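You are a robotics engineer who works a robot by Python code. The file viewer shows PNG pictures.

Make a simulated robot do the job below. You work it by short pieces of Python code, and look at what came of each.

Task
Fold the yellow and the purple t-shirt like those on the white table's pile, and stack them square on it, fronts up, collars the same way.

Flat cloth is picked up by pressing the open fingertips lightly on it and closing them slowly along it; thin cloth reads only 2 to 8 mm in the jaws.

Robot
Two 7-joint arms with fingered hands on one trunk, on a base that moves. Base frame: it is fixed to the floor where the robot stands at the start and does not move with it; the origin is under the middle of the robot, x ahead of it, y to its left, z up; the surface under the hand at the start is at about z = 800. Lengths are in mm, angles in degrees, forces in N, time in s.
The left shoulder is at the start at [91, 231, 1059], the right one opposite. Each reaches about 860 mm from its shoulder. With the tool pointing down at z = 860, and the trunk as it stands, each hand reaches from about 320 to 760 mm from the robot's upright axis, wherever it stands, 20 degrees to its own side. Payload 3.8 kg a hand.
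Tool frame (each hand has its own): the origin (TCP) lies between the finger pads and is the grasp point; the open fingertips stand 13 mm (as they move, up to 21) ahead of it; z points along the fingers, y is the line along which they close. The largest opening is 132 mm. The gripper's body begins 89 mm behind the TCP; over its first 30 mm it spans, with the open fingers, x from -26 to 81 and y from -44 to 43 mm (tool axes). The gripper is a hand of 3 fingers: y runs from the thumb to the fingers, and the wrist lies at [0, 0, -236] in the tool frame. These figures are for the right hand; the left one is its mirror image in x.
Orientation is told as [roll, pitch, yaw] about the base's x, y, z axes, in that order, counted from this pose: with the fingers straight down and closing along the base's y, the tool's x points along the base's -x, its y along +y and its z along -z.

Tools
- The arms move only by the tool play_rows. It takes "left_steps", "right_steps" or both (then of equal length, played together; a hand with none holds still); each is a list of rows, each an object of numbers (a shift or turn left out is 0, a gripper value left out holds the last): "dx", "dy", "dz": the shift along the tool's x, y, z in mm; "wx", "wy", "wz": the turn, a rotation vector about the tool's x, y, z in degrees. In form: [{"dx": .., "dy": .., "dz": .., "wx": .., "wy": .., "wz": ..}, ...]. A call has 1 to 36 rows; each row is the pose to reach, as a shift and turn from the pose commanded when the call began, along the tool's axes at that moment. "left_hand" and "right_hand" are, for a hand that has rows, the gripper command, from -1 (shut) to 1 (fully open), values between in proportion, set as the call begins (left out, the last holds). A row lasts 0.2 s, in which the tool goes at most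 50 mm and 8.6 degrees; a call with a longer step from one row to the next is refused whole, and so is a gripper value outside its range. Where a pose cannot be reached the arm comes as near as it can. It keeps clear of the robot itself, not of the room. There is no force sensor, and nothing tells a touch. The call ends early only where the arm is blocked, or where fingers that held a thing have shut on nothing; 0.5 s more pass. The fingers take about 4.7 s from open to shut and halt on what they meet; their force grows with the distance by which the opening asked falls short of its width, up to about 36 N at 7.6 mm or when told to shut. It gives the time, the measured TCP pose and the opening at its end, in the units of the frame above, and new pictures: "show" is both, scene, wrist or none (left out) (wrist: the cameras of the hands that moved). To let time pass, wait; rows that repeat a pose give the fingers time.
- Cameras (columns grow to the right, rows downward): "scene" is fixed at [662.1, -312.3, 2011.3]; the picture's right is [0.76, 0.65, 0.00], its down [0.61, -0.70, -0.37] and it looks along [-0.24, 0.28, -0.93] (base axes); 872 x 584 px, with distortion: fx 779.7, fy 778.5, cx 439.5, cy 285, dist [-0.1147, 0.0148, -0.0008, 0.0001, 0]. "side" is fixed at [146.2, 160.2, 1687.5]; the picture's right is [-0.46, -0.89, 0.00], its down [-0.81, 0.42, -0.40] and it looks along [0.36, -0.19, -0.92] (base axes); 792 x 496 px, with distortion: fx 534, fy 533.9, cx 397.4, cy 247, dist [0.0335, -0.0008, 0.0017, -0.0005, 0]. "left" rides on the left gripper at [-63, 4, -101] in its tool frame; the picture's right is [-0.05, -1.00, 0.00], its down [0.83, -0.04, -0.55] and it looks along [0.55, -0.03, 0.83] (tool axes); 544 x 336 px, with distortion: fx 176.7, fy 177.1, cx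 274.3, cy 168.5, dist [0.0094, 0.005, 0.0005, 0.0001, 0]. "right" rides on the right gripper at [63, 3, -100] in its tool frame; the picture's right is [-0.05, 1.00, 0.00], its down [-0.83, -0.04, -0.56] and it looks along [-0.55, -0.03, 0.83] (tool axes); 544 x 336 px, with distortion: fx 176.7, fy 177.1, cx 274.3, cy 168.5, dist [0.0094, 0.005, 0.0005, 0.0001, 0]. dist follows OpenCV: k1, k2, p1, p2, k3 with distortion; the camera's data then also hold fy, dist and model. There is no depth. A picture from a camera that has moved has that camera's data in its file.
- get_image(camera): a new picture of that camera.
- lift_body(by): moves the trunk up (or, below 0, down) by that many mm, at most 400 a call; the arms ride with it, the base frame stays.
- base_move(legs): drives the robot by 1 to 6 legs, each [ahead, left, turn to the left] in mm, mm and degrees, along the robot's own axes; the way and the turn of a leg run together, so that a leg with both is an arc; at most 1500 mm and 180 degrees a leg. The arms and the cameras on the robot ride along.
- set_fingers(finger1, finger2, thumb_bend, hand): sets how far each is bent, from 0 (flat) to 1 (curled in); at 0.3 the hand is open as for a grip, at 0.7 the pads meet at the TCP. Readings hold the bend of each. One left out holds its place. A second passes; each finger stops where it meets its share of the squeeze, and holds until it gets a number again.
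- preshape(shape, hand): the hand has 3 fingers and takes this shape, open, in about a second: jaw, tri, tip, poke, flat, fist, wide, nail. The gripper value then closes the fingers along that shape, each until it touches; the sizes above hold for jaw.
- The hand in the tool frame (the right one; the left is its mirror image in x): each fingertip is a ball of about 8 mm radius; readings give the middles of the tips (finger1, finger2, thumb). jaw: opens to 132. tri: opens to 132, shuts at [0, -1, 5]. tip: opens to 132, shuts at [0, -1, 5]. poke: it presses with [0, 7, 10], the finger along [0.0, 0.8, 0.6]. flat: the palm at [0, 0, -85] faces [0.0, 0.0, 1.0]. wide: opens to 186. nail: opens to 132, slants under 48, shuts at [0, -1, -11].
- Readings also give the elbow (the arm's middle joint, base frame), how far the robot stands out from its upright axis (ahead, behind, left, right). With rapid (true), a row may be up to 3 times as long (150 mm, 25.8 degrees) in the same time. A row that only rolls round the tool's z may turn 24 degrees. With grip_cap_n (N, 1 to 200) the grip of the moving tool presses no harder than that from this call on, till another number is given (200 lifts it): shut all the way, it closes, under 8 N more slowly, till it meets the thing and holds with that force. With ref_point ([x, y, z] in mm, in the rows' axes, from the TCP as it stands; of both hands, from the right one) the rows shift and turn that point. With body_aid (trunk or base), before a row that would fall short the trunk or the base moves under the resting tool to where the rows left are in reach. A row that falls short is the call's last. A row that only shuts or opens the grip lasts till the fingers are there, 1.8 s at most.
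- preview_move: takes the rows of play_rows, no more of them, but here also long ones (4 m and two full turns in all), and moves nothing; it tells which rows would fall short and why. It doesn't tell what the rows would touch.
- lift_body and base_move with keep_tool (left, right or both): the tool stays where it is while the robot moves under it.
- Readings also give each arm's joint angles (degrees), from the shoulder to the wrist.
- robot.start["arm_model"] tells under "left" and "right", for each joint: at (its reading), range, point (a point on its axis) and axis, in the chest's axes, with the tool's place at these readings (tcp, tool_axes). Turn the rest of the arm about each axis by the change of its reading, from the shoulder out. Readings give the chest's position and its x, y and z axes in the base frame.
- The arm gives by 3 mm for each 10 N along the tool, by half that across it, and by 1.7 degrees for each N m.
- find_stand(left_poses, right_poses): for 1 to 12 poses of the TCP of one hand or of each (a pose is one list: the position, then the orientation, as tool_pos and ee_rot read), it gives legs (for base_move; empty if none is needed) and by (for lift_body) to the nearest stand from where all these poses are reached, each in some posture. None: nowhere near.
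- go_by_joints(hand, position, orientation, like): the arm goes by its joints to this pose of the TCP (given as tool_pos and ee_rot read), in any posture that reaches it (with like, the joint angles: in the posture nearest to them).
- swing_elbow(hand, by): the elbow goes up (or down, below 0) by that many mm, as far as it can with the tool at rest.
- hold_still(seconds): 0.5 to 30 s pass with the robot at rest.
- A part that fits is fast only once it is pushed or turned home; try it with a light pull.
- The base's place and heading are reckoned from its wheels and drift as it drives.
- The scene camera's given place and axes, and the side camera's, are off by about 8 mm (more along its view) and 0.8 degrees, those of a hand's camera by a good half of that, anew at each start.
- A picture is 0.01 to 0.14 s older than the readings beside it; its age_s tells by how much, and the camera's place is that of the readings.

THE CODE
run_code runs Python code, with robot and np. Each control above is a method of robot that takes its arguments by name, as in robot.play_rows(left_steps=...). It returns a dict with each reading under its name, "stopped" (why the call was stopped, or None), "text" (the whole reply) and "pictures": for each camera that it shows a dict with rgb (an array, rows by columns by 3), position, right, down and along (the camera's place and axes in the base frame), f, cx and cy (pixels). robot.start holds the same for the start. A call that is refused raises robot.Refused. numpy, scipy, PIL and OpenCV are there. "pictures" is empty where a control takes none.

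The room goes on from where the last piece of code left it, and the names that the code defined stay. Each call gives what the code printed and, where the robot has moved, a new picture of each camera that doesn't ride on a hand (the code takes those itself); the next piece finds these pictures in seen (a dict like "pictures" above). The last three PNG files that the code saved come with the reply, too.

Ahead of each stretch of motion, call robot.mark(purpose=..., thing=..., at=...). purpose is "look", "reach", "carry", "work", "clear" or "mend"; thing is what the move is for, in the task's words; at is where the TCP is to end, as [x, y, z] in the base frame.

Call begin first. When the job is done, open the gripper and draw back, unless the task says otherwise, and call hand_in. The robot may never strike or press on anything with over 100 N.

Request:
begin()

```text
The code runs in /workdir/runs/start0.
time_s: 0.0
left_tool_pos: [434.6, 289.2, 1058.9]
left_ee_rot: [-0.3, 0.2, -0.5]
left_grip_width: 131.9
left_shape: jaw
left_bend: [0.3, 0.3, 0.3]
left_fingertips: [[-12.0, 74.7, 4.1], [12.2, 73.1, 5.7], [0.3, -75.0, 3.4]]
left_joint angles: [157.1, 90.8, -96.1, 105.9, -58.5, 105.1, -41.6]
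left_elbow: [230.0, 487.2, 1202.0]
right_tool_pos: [367.6, -79.1, 1060.7]
right_ee_rot: [-0.1, -0.2, -0.5]
right_grip_width: 131.9
right_shape: jaw
right_bend: [0.3, 0.3, 0.3]
right_fingertips: [[12.2, 73.8, 4.6], [-12.3, 74.1, 4.7], [-0.2, -75.8, 3.8]]
right_joint angles: [152.1, 63.2, -77.4, 112.4, 129.1, -97.4, -3.8]
right_elbow: [322.0, -369.1, 1240.1]
trunk travel left (down, up): [-341.0, 140.0]
robot x, y, heading: [-2.3, -0.3, -0.0]
stands out: [520.0, 280.0, 560.0, 430.0]
chest position: [48.5, -0.3, 1040.6]
chest axes: [[0.8682, 0.0, -0.4962], [0.0, 1.0, 0.0], [0.4962, 0.0, 0.8682]]
at 0 s; pictures: scene, side
```

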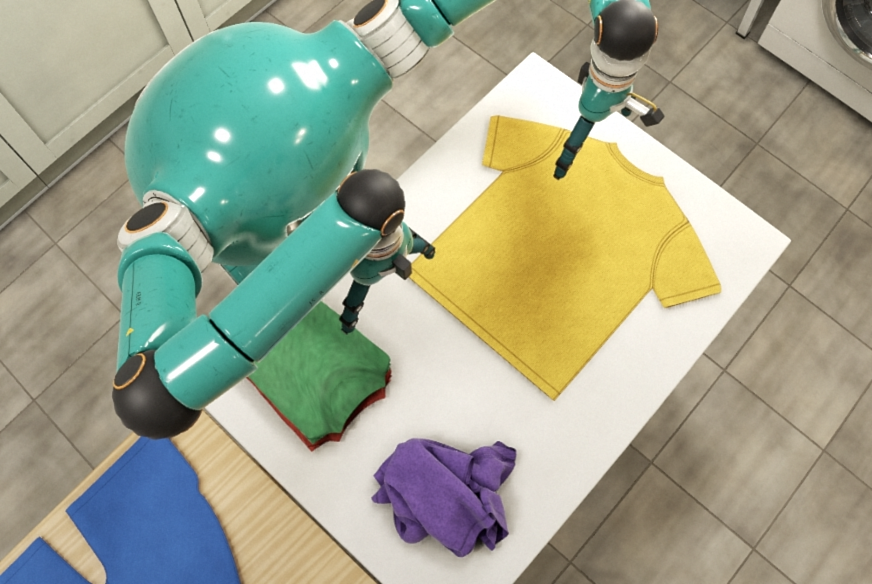

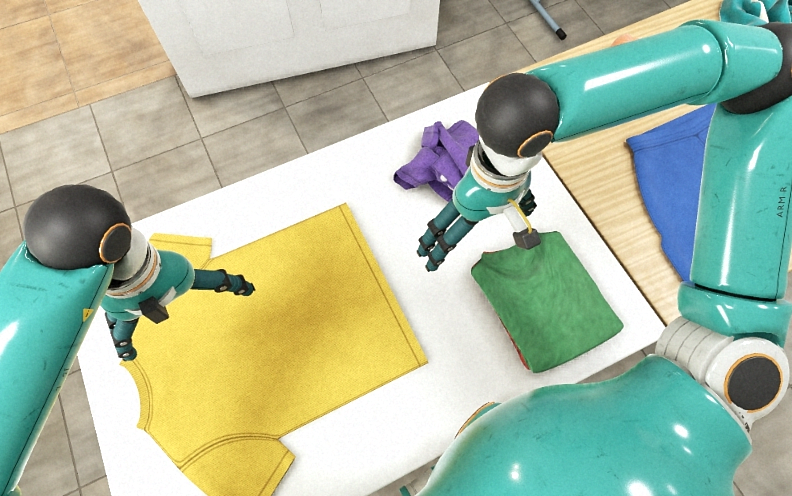

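```python
import numpy as np, cv2
from PIL import Image
print(robot.start.keys())
for k,v in robot.start.items():
    if k not in('pictures','text'): print(k, v)
P={}
for c in ['scene','side','left','right']:
    r=robot.get_image(camera=c)
    p=r['pictures'][c]
    P[c]=p
    print(c,{k:v for k,v in p.items() if k!='rgb'})
def save(img,name,s=1):
    im=Image.fromarray(img)
    if s!=1: im=im.resize((int(im.width*s),int(im.height*s)),Image.LANCZOS)
    im.save(name)
save(P['scene']['rgb'],'scene.png',2)
save(P['side']['rgb'],'side.png',2)
save(np.vstack([P['left']['rgb'],P['right']['rgb']]),'wr.png',2)
```

```text
dict_keys(['stopped', 'text', 'time_s', 'left_tool_pos', 'left_ee_rot', 'left_grip_width', 'left_shape', 'left_bend', 'left_fingertips', 'left_joint angles', 'left_elbow', 'right_tool_pos', 'right_ee_rot', 'right_grip_width', 'right_shape', 'right_bend', 'right_fingertips', 'right_joint angles', 'right_elbow', 'trunk travel left (down, up)', 'robot x, y, heading', 'stands out', 'chest position', 'chest axes', 'pictures', 'arm_model'])
stopped None
time_s 0.0
left_tool_pos [434.6, 289.2, 1058.9]
left_ee_rot [-0.3, 0.2, -0.5]
left_grip_width 131.9
left_shape jaw
left_bend [0.3, 0.3, 0.3]
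left_fingertips [[-12.0, 74.7, 4.1], [12.2, 73.1, 5.7], [0.3, -75.0, 3.4]]
left_joint angles [157.1, 90.8, -96.1, 105.9, -58.5, 105.1, -41.6]
left_elbow [230.0, 487.2, 1202.0]
right_tool_pos [367.6, -79.1, 1060.7]
right_ee_rot [-0.1, -0.2, -0.5]
right_grip_width 131.9
right_shape jaw
right_bend [0.3, 0.3, 0.3]
right_fingertips [[12.2, 73.8, 4.6], [-12.3, 74.1, 4.7], [-0.2, -75.8, 3.8]]
right_joint angles [152.1, 63.2, -77.4, 112.4, 129.1, -97.4, -3.8]
right_elbow [322.0, -369.1, 1240.1]
trunk travel left (down, up) [-341.0, 140.0]
robot x, y, heading [-2.3, -0.3, -0.0]
stands out [520.0, 280.0, 560.0, 430.0]
chest position [48.5, -0.3, 1040.6]
chest axes [[0.8682, 0.0, -0.4962], [0.0, 1.0, 0.0], [0.4962, 0.0, 0.8682]]
arm_model {'left': {'at': [157.09, 90.78, -96.1, 105.87, -58.53, 105.11, -41.58], 'range': [[-66.0, 170.0], [-23.0, 147.0], [-147.0, 147.0], [2.0, 144.0], [-164.0, 164.0], [-115.0, 115.0], [-172.0, 172.0]], 'point': [[20.0, 173.9, 0.0], [27.9, 231.3, 37.4], [38.6, 312.5, 88.9], [77.3, 486.7, 230.2], [124.3, 437.3, 302.9], [209.6, 290.5, 413.0], [236.7, 290.2, 365.2]], 'axis': [[0.0, -0.9553, -0.2955], [-0.9211, -0.1151, 0.372], [-0.11, -0.8395, -0.5321], [0.8762, 0.1708, -0.4507], [-0.4213, 0.7257, -0.544], [0.6571, 0.6577, 0.3684], [-0.4936, 0.0061, 0.8696]], 'slides': [False, False, False, False, False, False, False], 'tcp': [326.3, 289.1, 207.5], 'tool_axes': [[-0.8696, 0.0079, -0.4937], [0.0099, 1.0, -0.0014], [0.4936, -0.0061, -0.8696]]}, 'right': {'at': [152.13, 63.21, -77.41, 112.39, 129.13, -97.42, -3.85], 'range': [[-66.0, 170.0], [-23.0, 147.0], [-147.0, 147.0], [2.0, 144.0], [-164.0, 164.0], [-115.0, 115.0], [-172.0, 172.0]], 'point': [[20.0, -173.9, 0.0], [29.5, -231.6, 36.7], [60.9, -280.5, 114.0], [138.2, -369.2, 308.8], [148.8, -279.2, 350.4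], [149.1, -79.1, 380.5], [176.6, -79.1, 332.9]], 'axis': [[0.0, -0.9553, 0.2955], [0.884, -0.1381, -0.4466], [0.3246, -0.5061, 0.7991], [-0.9361, -0.0508, 0.3481], [0.0017, 0.9889, 0.1488], [0.8636, -0.0765, 0.4983], [0.4997, -0.001, -0.8662]], 'slides': [False, False, False, False, False, False, False], 'tcp': [267.2, -79.3, 175.8], 'tool_axes': [[-0.8662, 0.0094, -0.4997], [0.0086, 1.0, 0.0038], [0.4997, -0.001, -0.8662]]}}
scene {'position': array([ 662.1, -312.3, 2011.3]), 'right': array([0.756 , 0.6546, 0.    ]), 'down': array([ 0.609 , -0.7033, -0.3667]), 'along': array([-0.24  ,  0.2772, -0.9303]), 'f': 779.7, 'cx': 439.5, 'cy': 285.0, 'fy': 778.5, 'dist': array([-1.147e-01,  1.480e-02, -8.000e-04,  1.000e-04,  0.000e+00]), 'model': 'radial', 'age_s': 0.136}
side {'position': array([ 146.2,  160.2, 1687.5]), 'right': array([-0.4614, -0.8872,  0.    ]), 'down': array([-0.812 ,  0.4222, -0.403 ]), 'along': array([ 0.3576, -0.1859, -0.9152]), 'f': 534.0, 'cx': 397.4, 'cy': 247.0, 'fy': 533.9, 'dist': array([ 0.0335, -0.0008,  0.0017, -0.0005,  0.    ]), 'model': 'radial', 'age_s': 0.134}
left {'position': array([ 498. ,  292.5, 1158.8]), 'right': array([ 0.044 , -0.999 ,  0.0057]), 'down': array([-0.83  , -0.0334,  0.5568]), 'along': array([-0.5561, -0.0292, -0.8306]), 'f': 176.7, 'cx': 274.3, 'cy': 168.5, 'fy': 177.1, 'dist': array([0.0094, 0.005 , 0.0005, 0.0001, 0.    ]), 'model': 'radial', 'age_s': 0.115}
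right {'position': array([ 303.8,  -74.8, 1161.6]), 'right': array([ 6.140e-02,  9.981e-01, -5.000e-04]), 'down': array([ 0.8274, -0.0506,  0.5594]), 'along': array([ 0.5583, -0.0348, -0.8289]), 'f': 176.7, 'cx': 274.3, 'cy': 168.5, 'fy': 177.1, 'dist': array([0.0094, 0.005 , 0.0005, 0.0001, 0.    ]), 'model': 'radial', 'age_s': 0.109}
at 0 s; pictures: scene.png, side.png, wr.png
```

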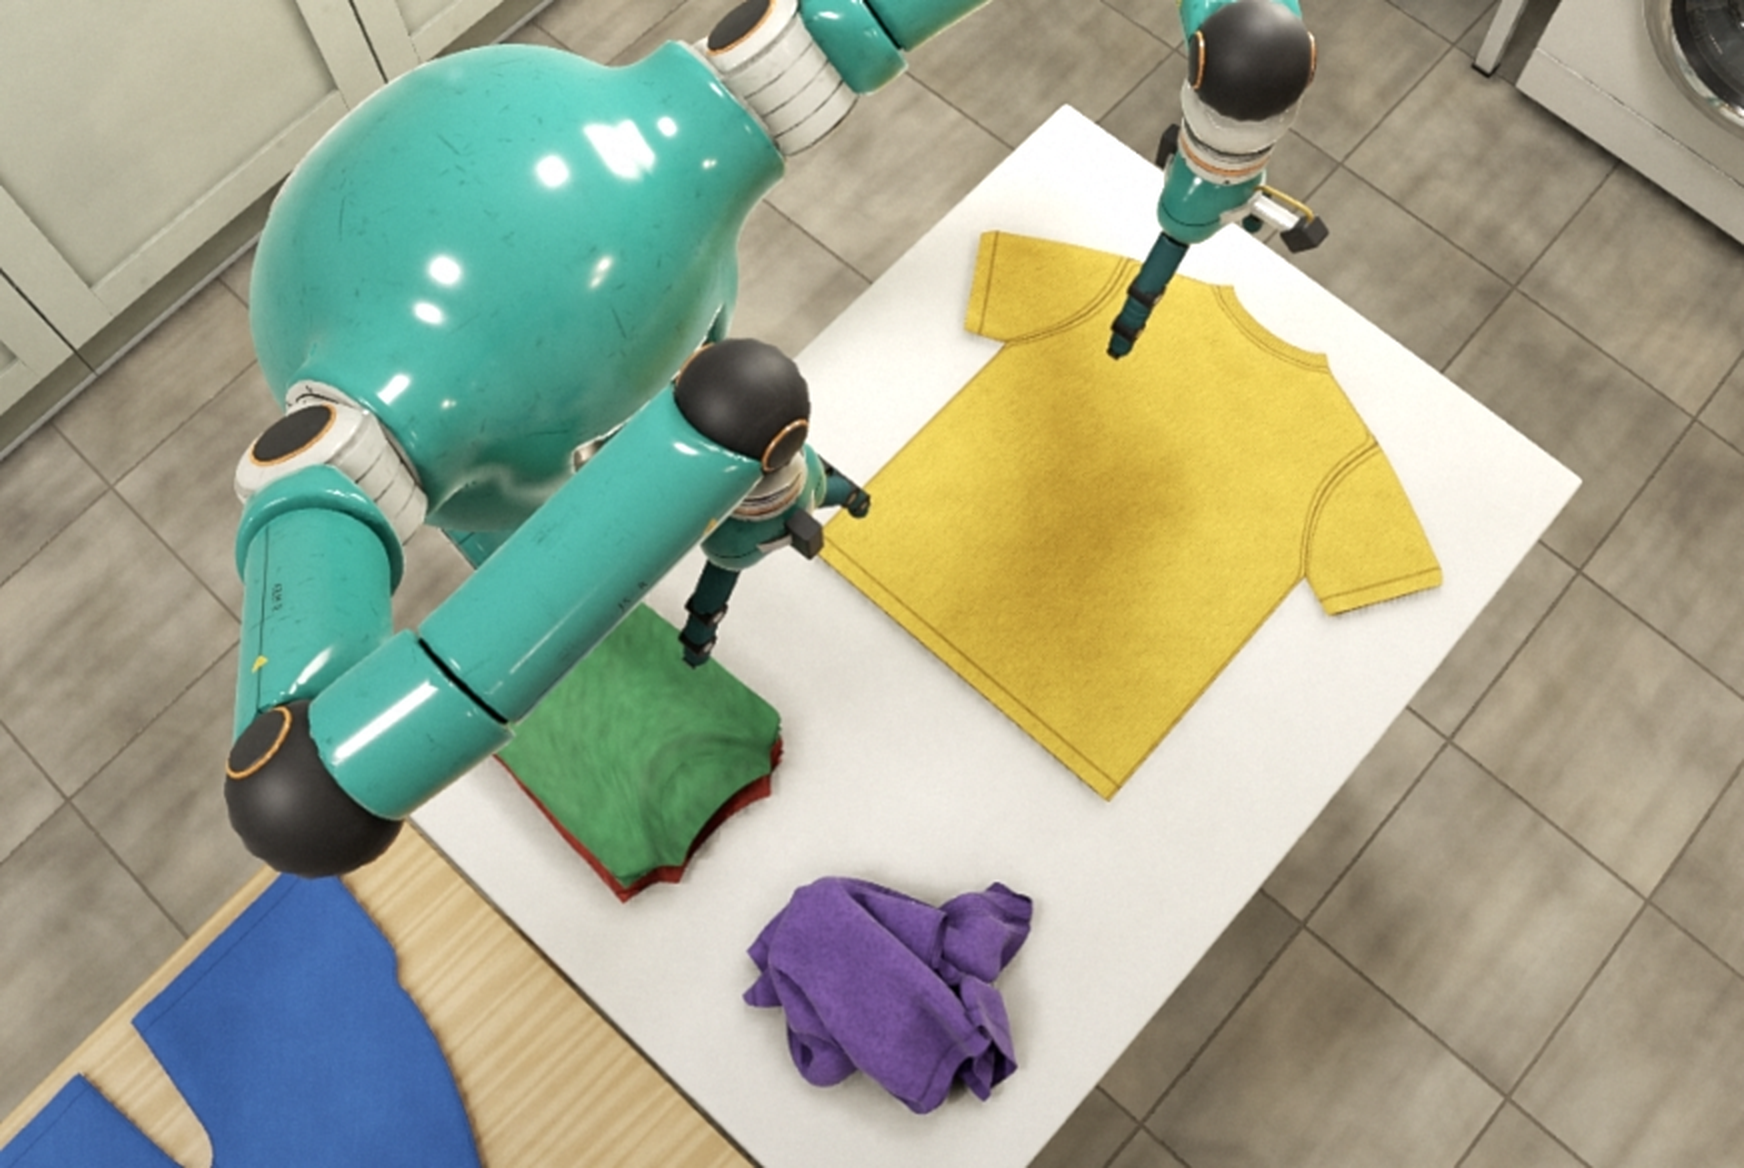

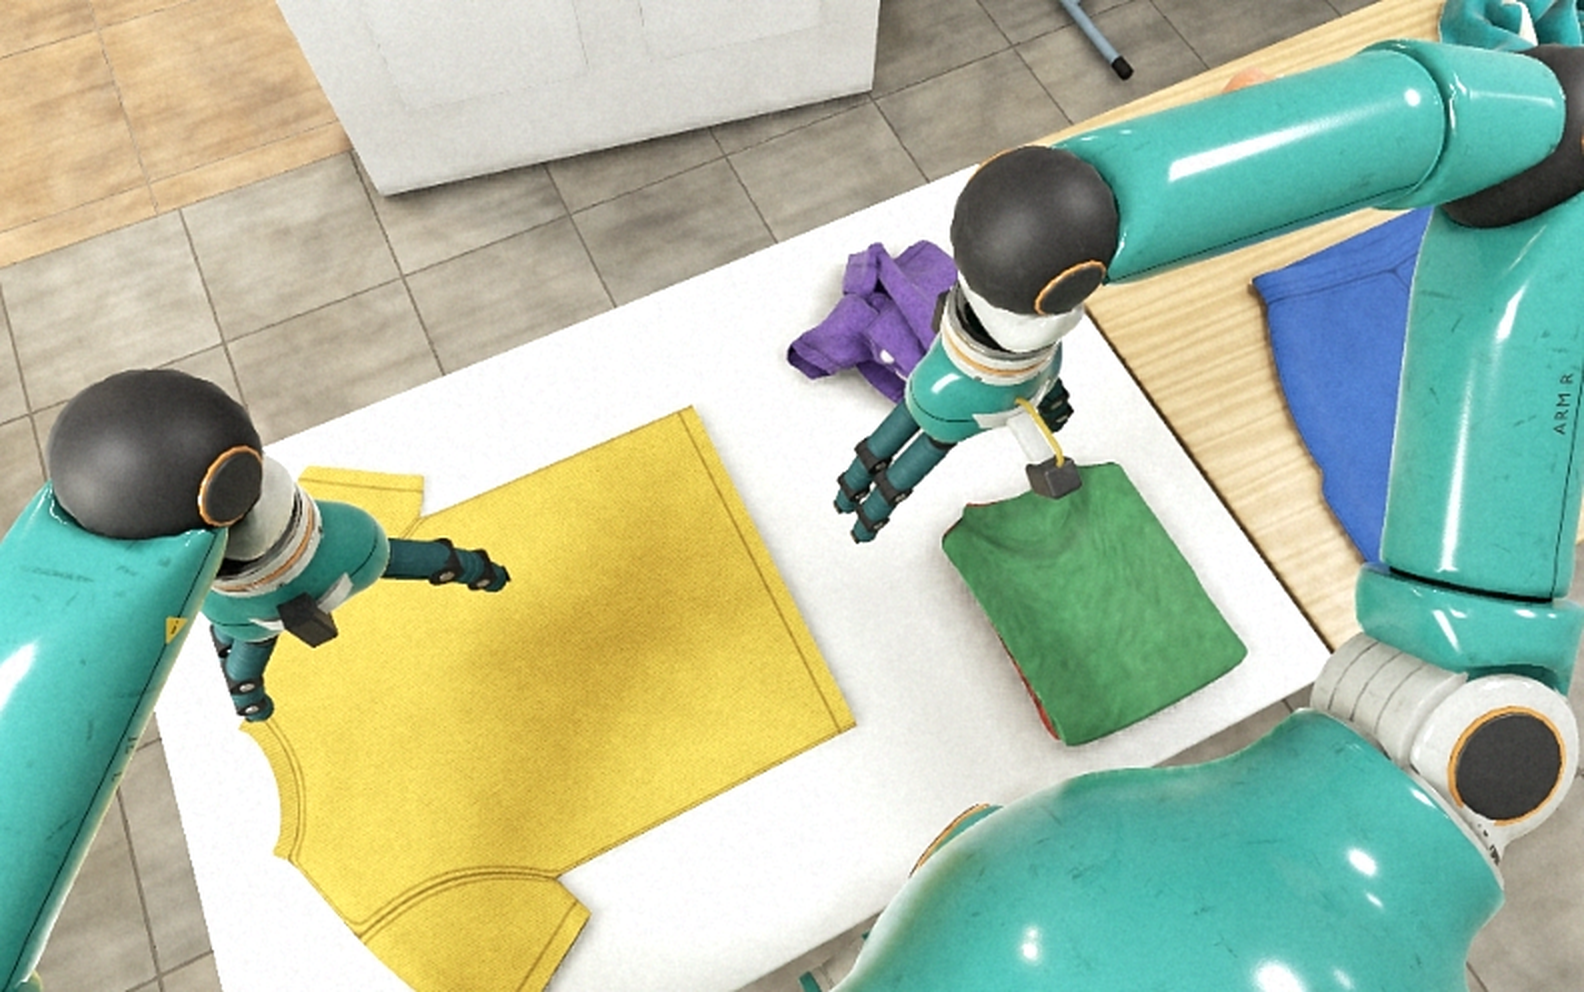

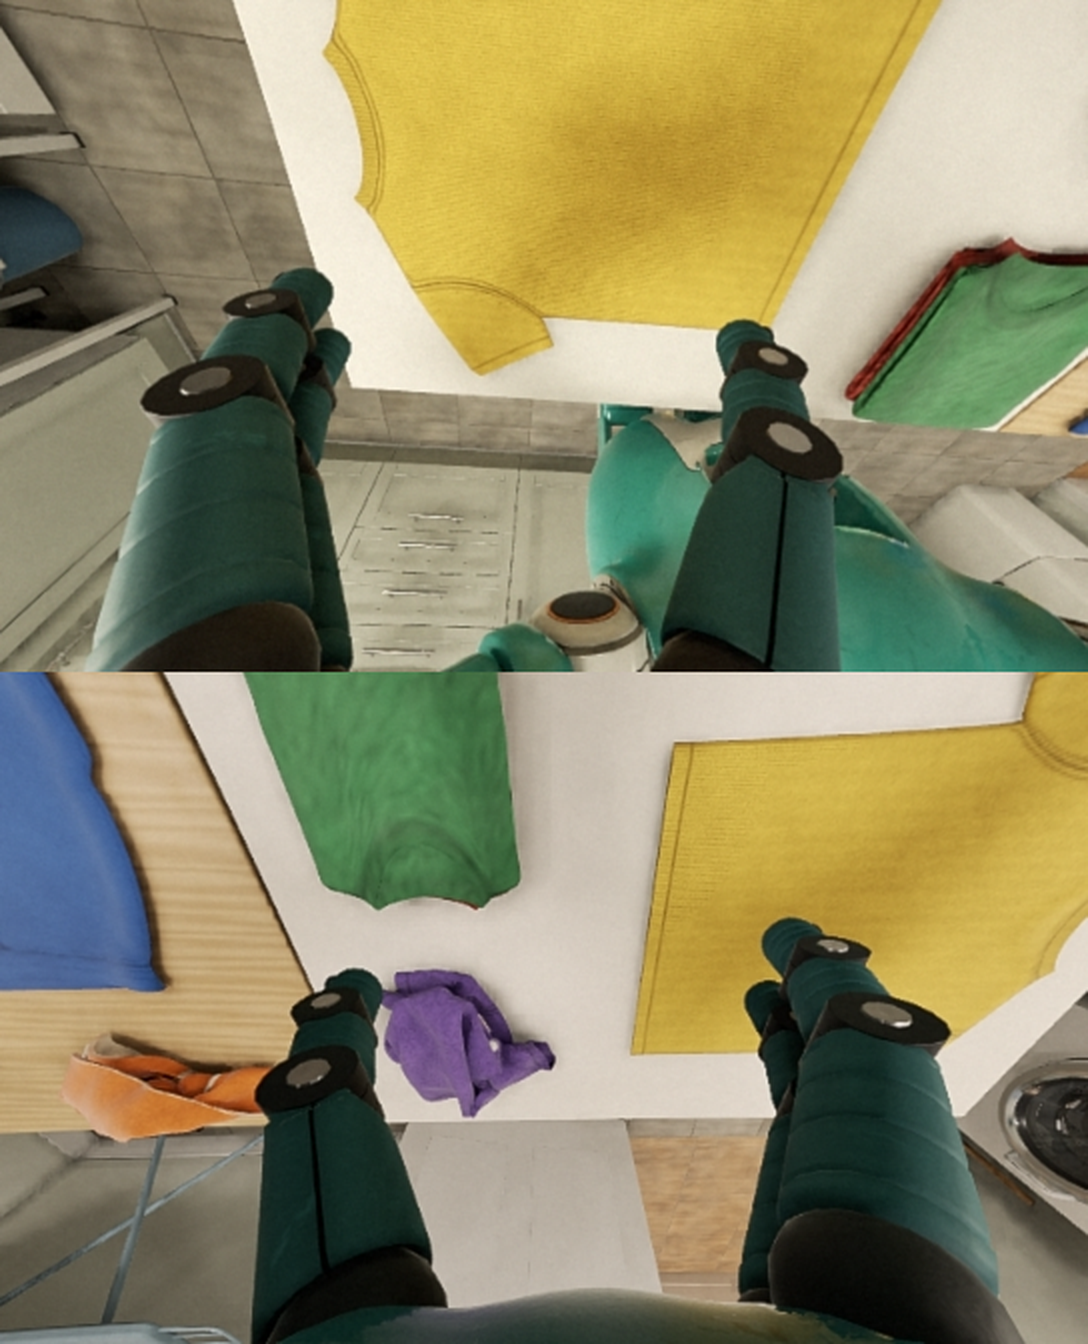

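```python
def proj(p,X):
    X=np.asarray(X,float); d=X-p['position']
    z=d@p['along']; x=(d@p['right'])/z; y=(d@p['down'])/z
    k1,k2,p1,p2,k3=p['dist']; r2=x*x+y*y
    q=1+k1*r2+k2*r2*r2+k3*r2**3
    xd=x*q+2*p1*x*y+p2*(r2+2*x*x); yd=y*q+p1*(r2+2*y*y)+2*p2*x*y
    u=p['f']*xd+p['cx']; v=p['fy']*yd+p['cy']
    bad=(z<=1)|(r2>4.5 if p['f']<300 else r2>1.3)
    u=np.where(bad,-1e4,u); v=np.where(bad,-1e4,v)
    return np.stack([u,v],-1)
def ray(p,u,v):
    K=np.array([[p['f'],0,p['cx']],[0,p['fy'],p['cy']],[0,0,1]])
    n=cv2.undistortPointsIter(np.array([[[u,v]]],float),K,np.array(p['dist']),None,None,(3,50,1e-9))[0,0]
    d=p['right']*n[0]+p['down']*n[1]+p['along']
    return d/np.linalg.norm(d)
def bp(p,u,v,z=800):
    d=ray(p,u,v); t=(z-p['position'][2])/d[2]
    return p['position']+t*d
def tri(obs):
    A=np.zeros((3,3));b=np.zeros(3)
    for p,u,v in obs:
        d=ray(p,u,v);M=np.eye(3)-np.outer(d,d);A+=M;b+=M@p['position']
    X=np.linalg.solve(A,b)
    return X,[float(np.linalg.norm(np.cross(X-p['position'],ray(p,u,v)))) for p,u,v in obs]
def ortho(p,z=800,xr=(150,950),yr=(-650,650),s=1.0,grid=50,pts=None):
    # picture: up=+x, left=+y
    H=int((xr[1]-xr[0])*s);W=int((yr[1]-yr[0])*s)
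    xs=xr[1]-(np.arange(H)+.5)/s; ys=yr[1]-(np.arange(W)+.5)/s
    X,Y=np.meshgrid(xs,ys,indexing='ij')
    uv=proj(p,np.stack([X,Y,np.full_like(X,z)],-1)).astype(np.float32)
    im=cv2.remap(np.ascontiguousarray(p['rgb']),uv[...,0],uv[...,1],cv2.INTER_CUBIC)
    if grid:
        ov=im.copy()
        for x in range(int(np.ceil(xr[0]/grid))*grid,int(xr[1]),grid):
            r=int((xr[1]-x)*s); cv2.line(ov,(0,r),(W,r),(0,0,0),1)
        for y in range(int(np.ceil(yr[0]/grid))*grid,int(yr[1]),grid):
            c=int((yr[1]-y)*s); cv2.line(ov,(c,0),(c,H),(0,0,0),1)
        im=cv2.addWeighted(ov,.18,im,.82,0)
        for x in range(int(np.ceil(xr[0]/grid))*grid,int(xr[1]),grid):
            cv2.putText(im,str(x),(2,int((xr[1]-x)*s)+4),0,.4,(255,0,0),1)
        for y in range(int(np.ceil(yr[0]/grid))*grid,int(yr[1]),grid):
            cv2.putText(im,str(y),(int((yr[1]-y)*s)-12,12),0,.4,(255,0,0),1)
    if pts is not None:
        for q in pts: cv2.circle(im,(int((yr[1]-q[1])*s),int((xr[1]-q[0])*s)),4,(255,0,0),1)
    return im
save(ortho(P['scene'],s=1.2),'o1.png');save(ortho(P['side'],s=1.2),'o2.png');save(ortho(P['right'],s=1.2),'o3.png')
S,D,L,Rr=P['scene'],P['side'],P['left'],P['right']
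print(tri([(S,1110/2,800/2),(D,692/2,406/2)]))
print(tri([(S,1110/2,800/2),(D,692/2,406/2),(Rr,632/2,(1053-672)/2)]))
print(tri([(S,1442/2,585/2),(D,306/2,466/2)]))
print(tri([(S,1330/2,614/2),(D,423/2,477/2)]))
print(tri([(S,1003/2,343/2),(D,558/2,875/2),(L,541/2,316/2),(Rr,1023/2,(720-672)/2)]))
print(tri([(S,965/2,328/2),(D,591/2,912/2),(L,552/2,345/2)]))
print(tri([(S,1232/2,286/2),(D,275/2,854/2),(L,357/2,201/2)]))
print(tri([(S,1325/2,353/2),(D,240/2,727/2),(L,323/2,52/2)]))
```

```text
(array([617.70353902,  22.24319789, 798.07627251]), [1.9637688351867493, 1.9637688351867495])
(array([618.2067914 ,  19.97395272, 803.4346608 ]), [1.6658414773562198, 4.744798198616079, 4.73824297443664])
(array([720.90851361, 357.28532769, 797.48358708]), [6.268084822766551, 6.26808482276642])
(array([661.72157565, 268.94772078, 799.68049002]), [4.048857225050442, 4.048857225050671])
(array([293.00730011, 289.13051048, 803.0354825 ]), [5.489976745796046, 5.001928686481631, 3.7439991585555936, 8.203891172832131])
(array([253.30474212, 276.41429696, 804.64817101]), [4.813878036374014, 3.9513575567796093, 3.416497828829355])
(array([407.80438145, 479.13385299, 790.49891662]), [3.6956331770296575, 6.442481743718414, 3.361585890860599])
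(array([517.35842027, 474.42609492, 795.24657707]), [4.875634007924035, 6.559876110509372, 3.816747345063731])
at 0 s; pictures: o1.png, o2.png, o3.png
```

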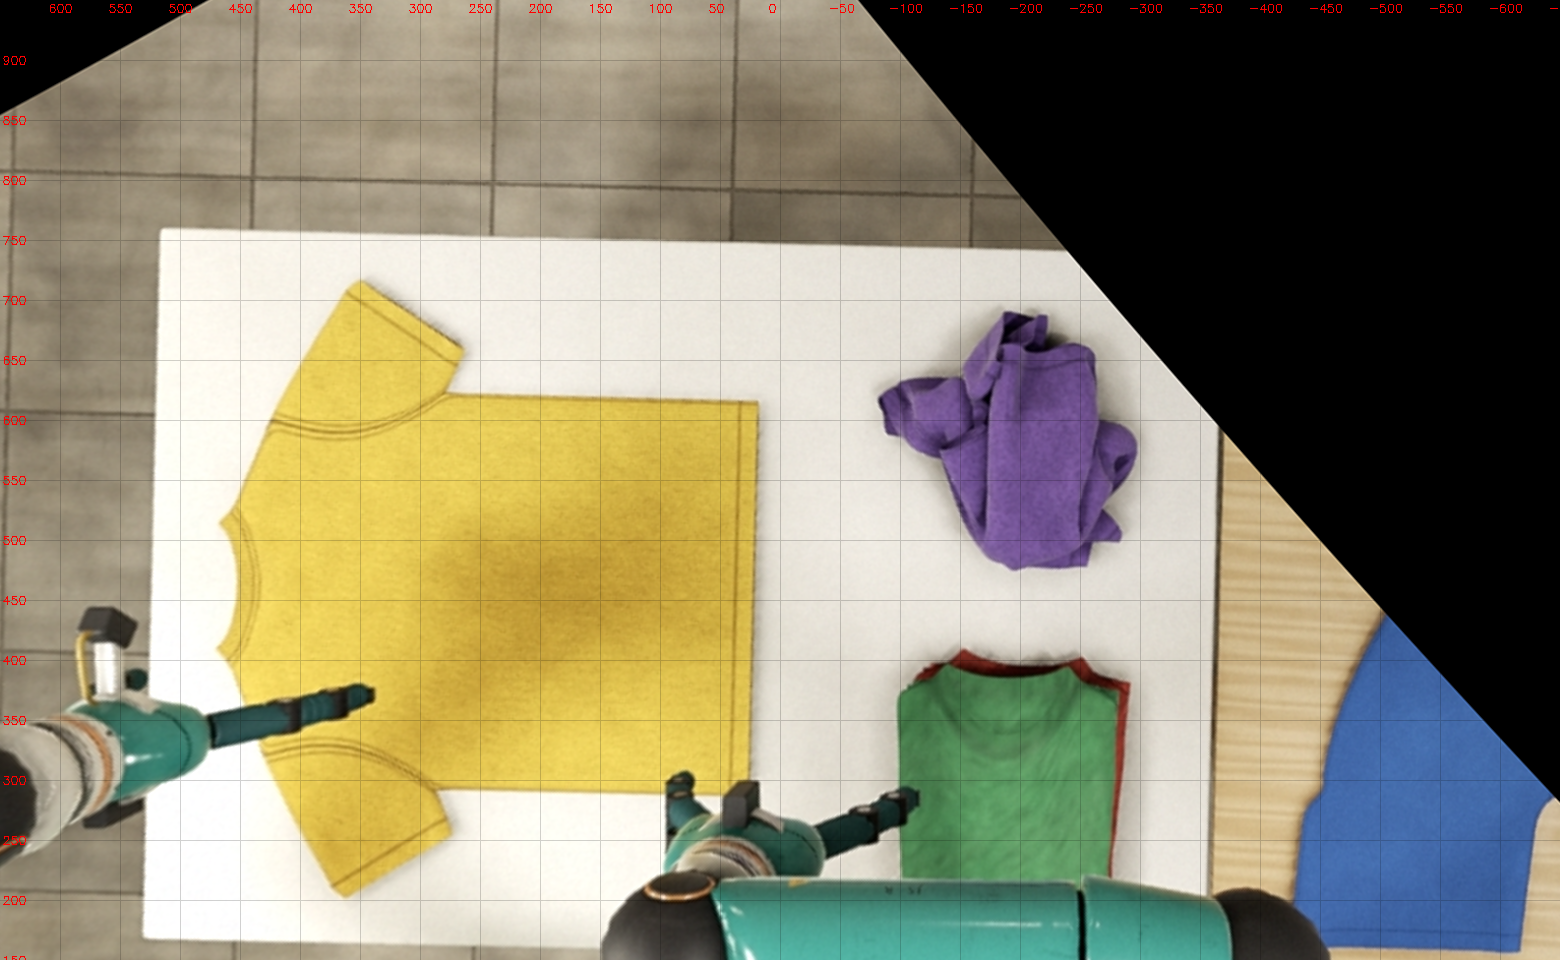

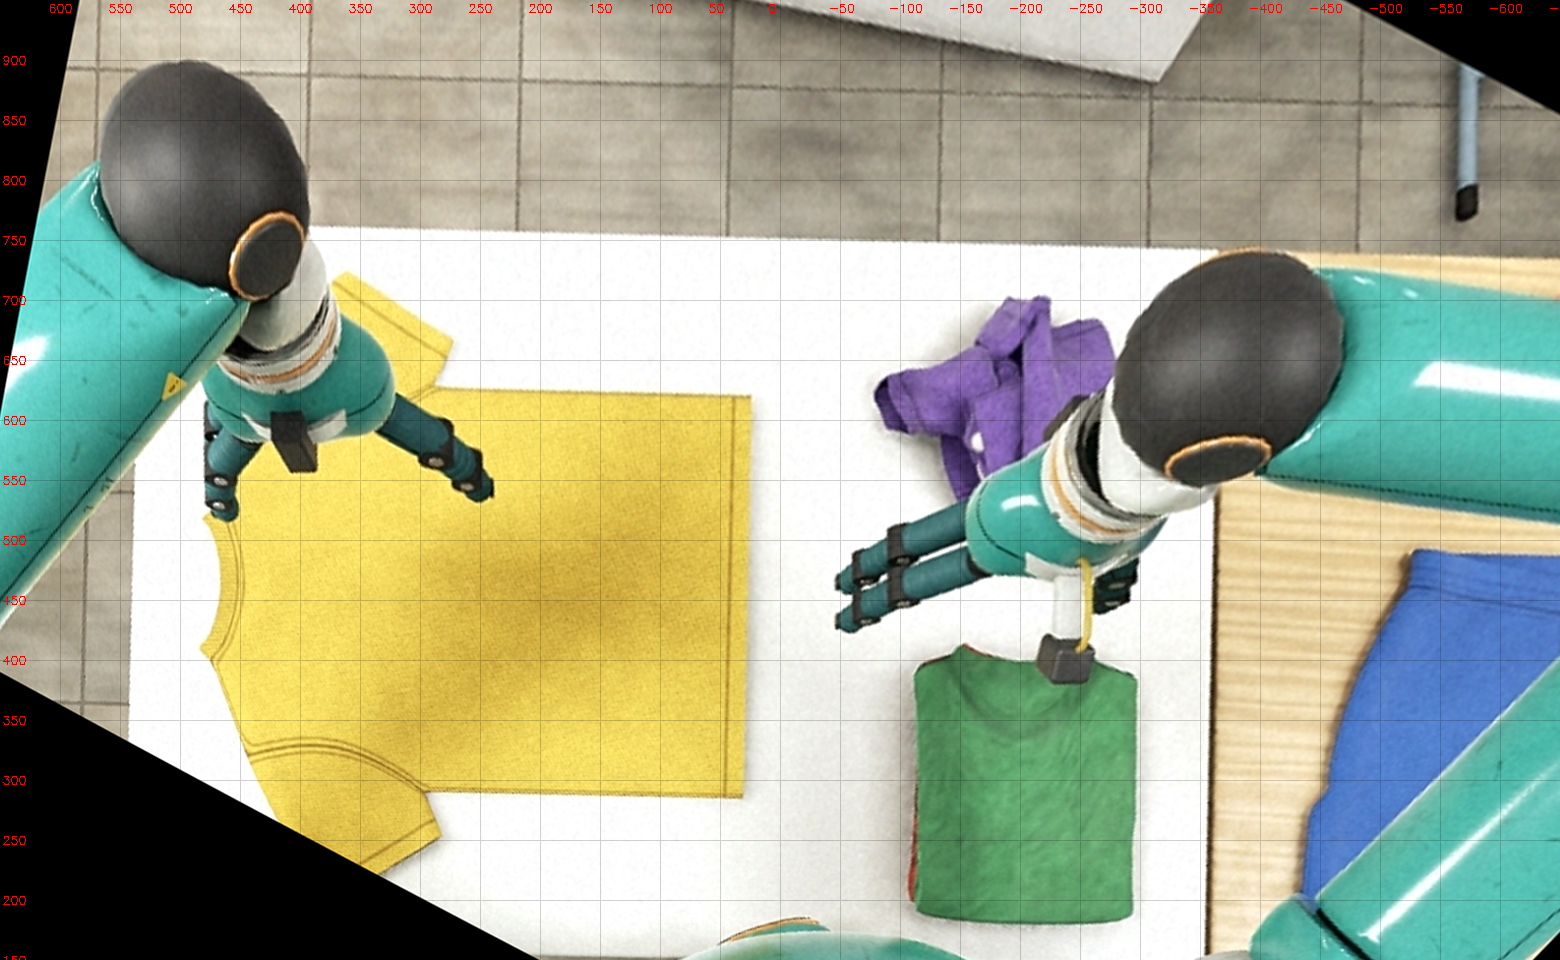

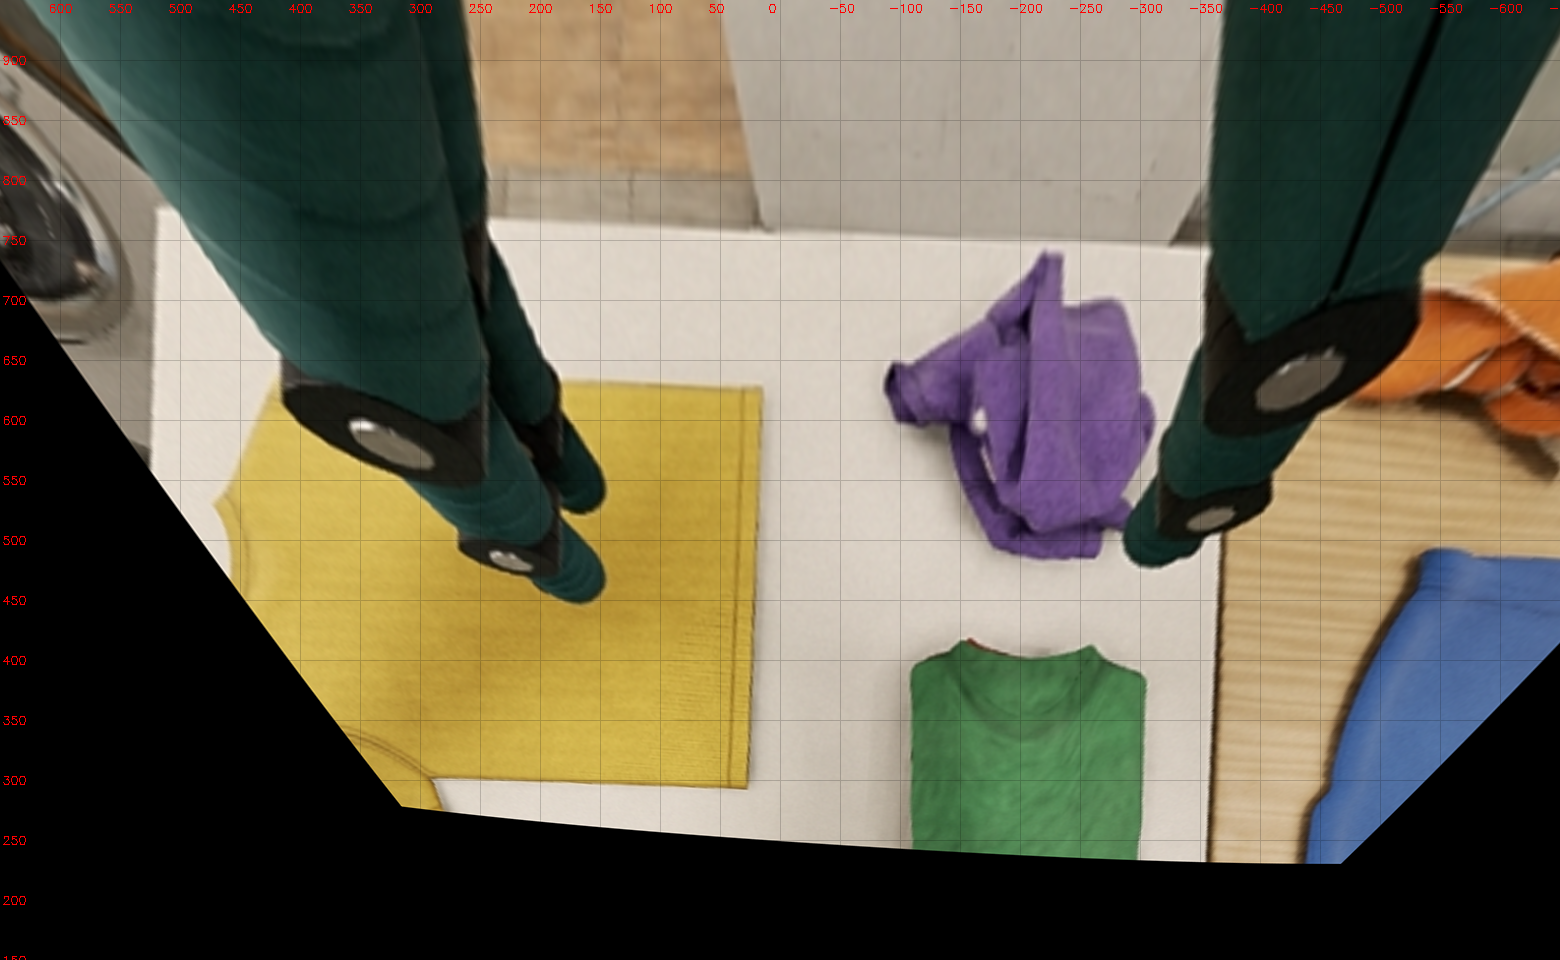

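```python
def crop(p,box,s):
    im=Image.fromarray(p['rgb']).crop(box); return np.array(im.resize((int(im.width*s),int(im.height*s)),Image.BICUBIC))
def avg(c,n=6):
    ims=[robot.get_image(camera=c)['pictures'][c] for i in range(n)]
    p=dict(ims[-1]); p['rgb']=np.mean([i['rgb'].astype(float) for i in ims],0).round().astype(np.uint8); return p
S,D,L,Rr=[avg(c) for c in ['scene','side','left','right']]
save(np.hstack([crop(S,(230,280,410,470),5),crop(D,(455,205,635,395),5)]),'a.png')
save(crop(L,(400,100,544,230),8),'b.png')
save(np.hstack([crop(S,(360,420,530,570),5),crop(Rr,(185,140,287,230),750/90)]),'c.png')
print(tri([(S,623/2,903/2),(L,1010/2,238/2)]))
```

```text
(array([ 368.19012831, -290.75371174,  717.84453018]), [5.497593284088688, 5.497593284088601])
at 0 s; pictures: a.png, b.png, c.png
```

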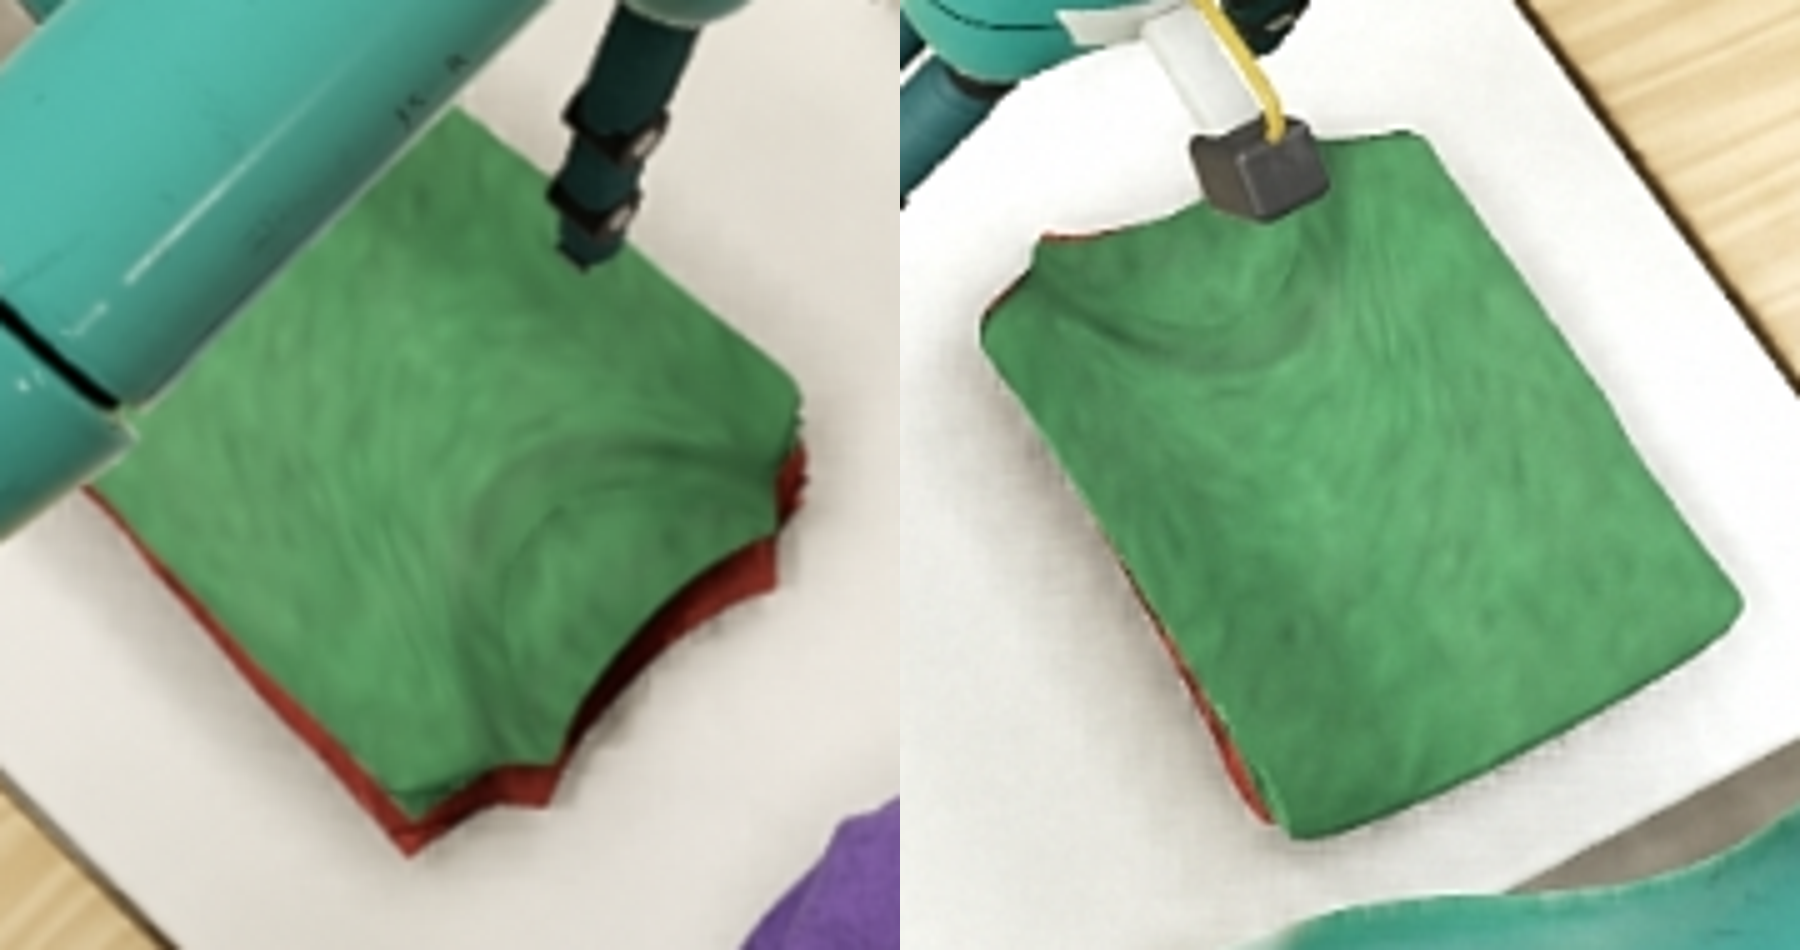

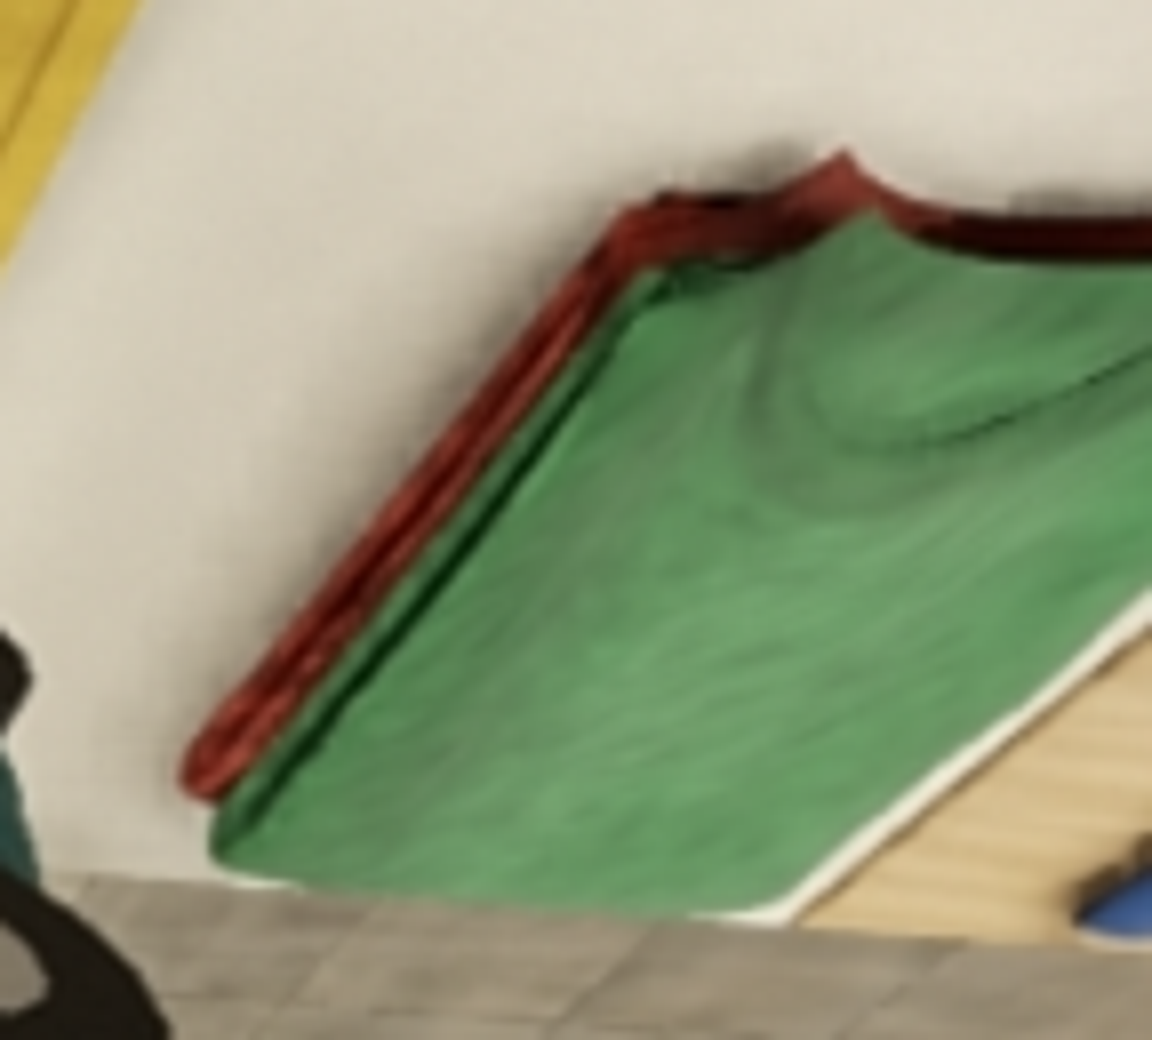

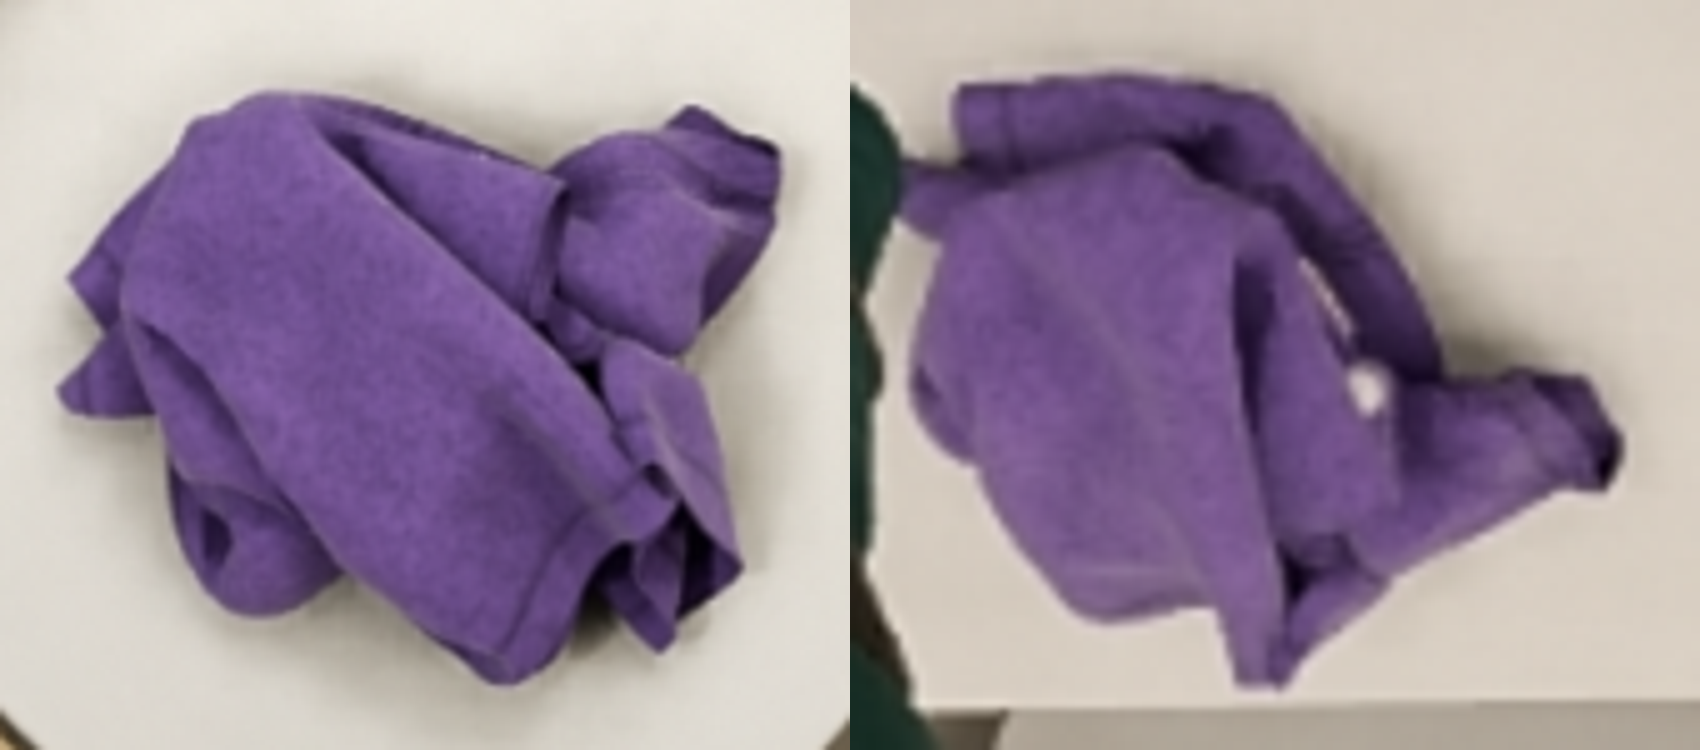

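```python
from scipy.spatial.transform import Rotation as Ro, Slerp
R0=np.diag([-1.,1,-1])
def Rm(rpy): return Ro.from_euler('xyz',rpy,degrees=True).as_matrix()@R0
def rpy(R): return Ro.from_matrix(R@R0.T).as_euler('xyz',degrees=True)
st=robot.start
def tips(r,h): return np.array(r[h+'_tool_pos'])+np.array(r[h+'_fingertips'])@Rm(r[h+'_ee_rot']).T
def showtips(p,r,hs=('left','right'),s=8,w=30):
    out=[]
    for h in hs:
        T=tips(r,h)
        for grp in ([0,1],[2]):
            uv=proj(p,T[grp]); c=uv.mean(0).round().astype(int)
            im=crop(p,(c[0]-w,c[1]-w,c[0]+w,c[1]+w),s)
            for q,X in zip(uv,T[grp]):
                rad=8*p['f']/((X-p['position'])@p['along'])*s
                cv2.circle(im,(int((q[0]+.5-c[0]+w)*s),int((q[1]+.5-c[1]+w)*s)),int(rad),(255,0,0),1)
            out.append(im)
    return np.hstack(out)
save(np.vstack([showtips(S,st,s=7),showtips(D,st,s=7),np.hstack([showtips(L,st,('left',),s=7),showtips(Rr,st,('right',),s=7)])]),'a.png')
```

```text
at 0 s; pictures: a.png
```

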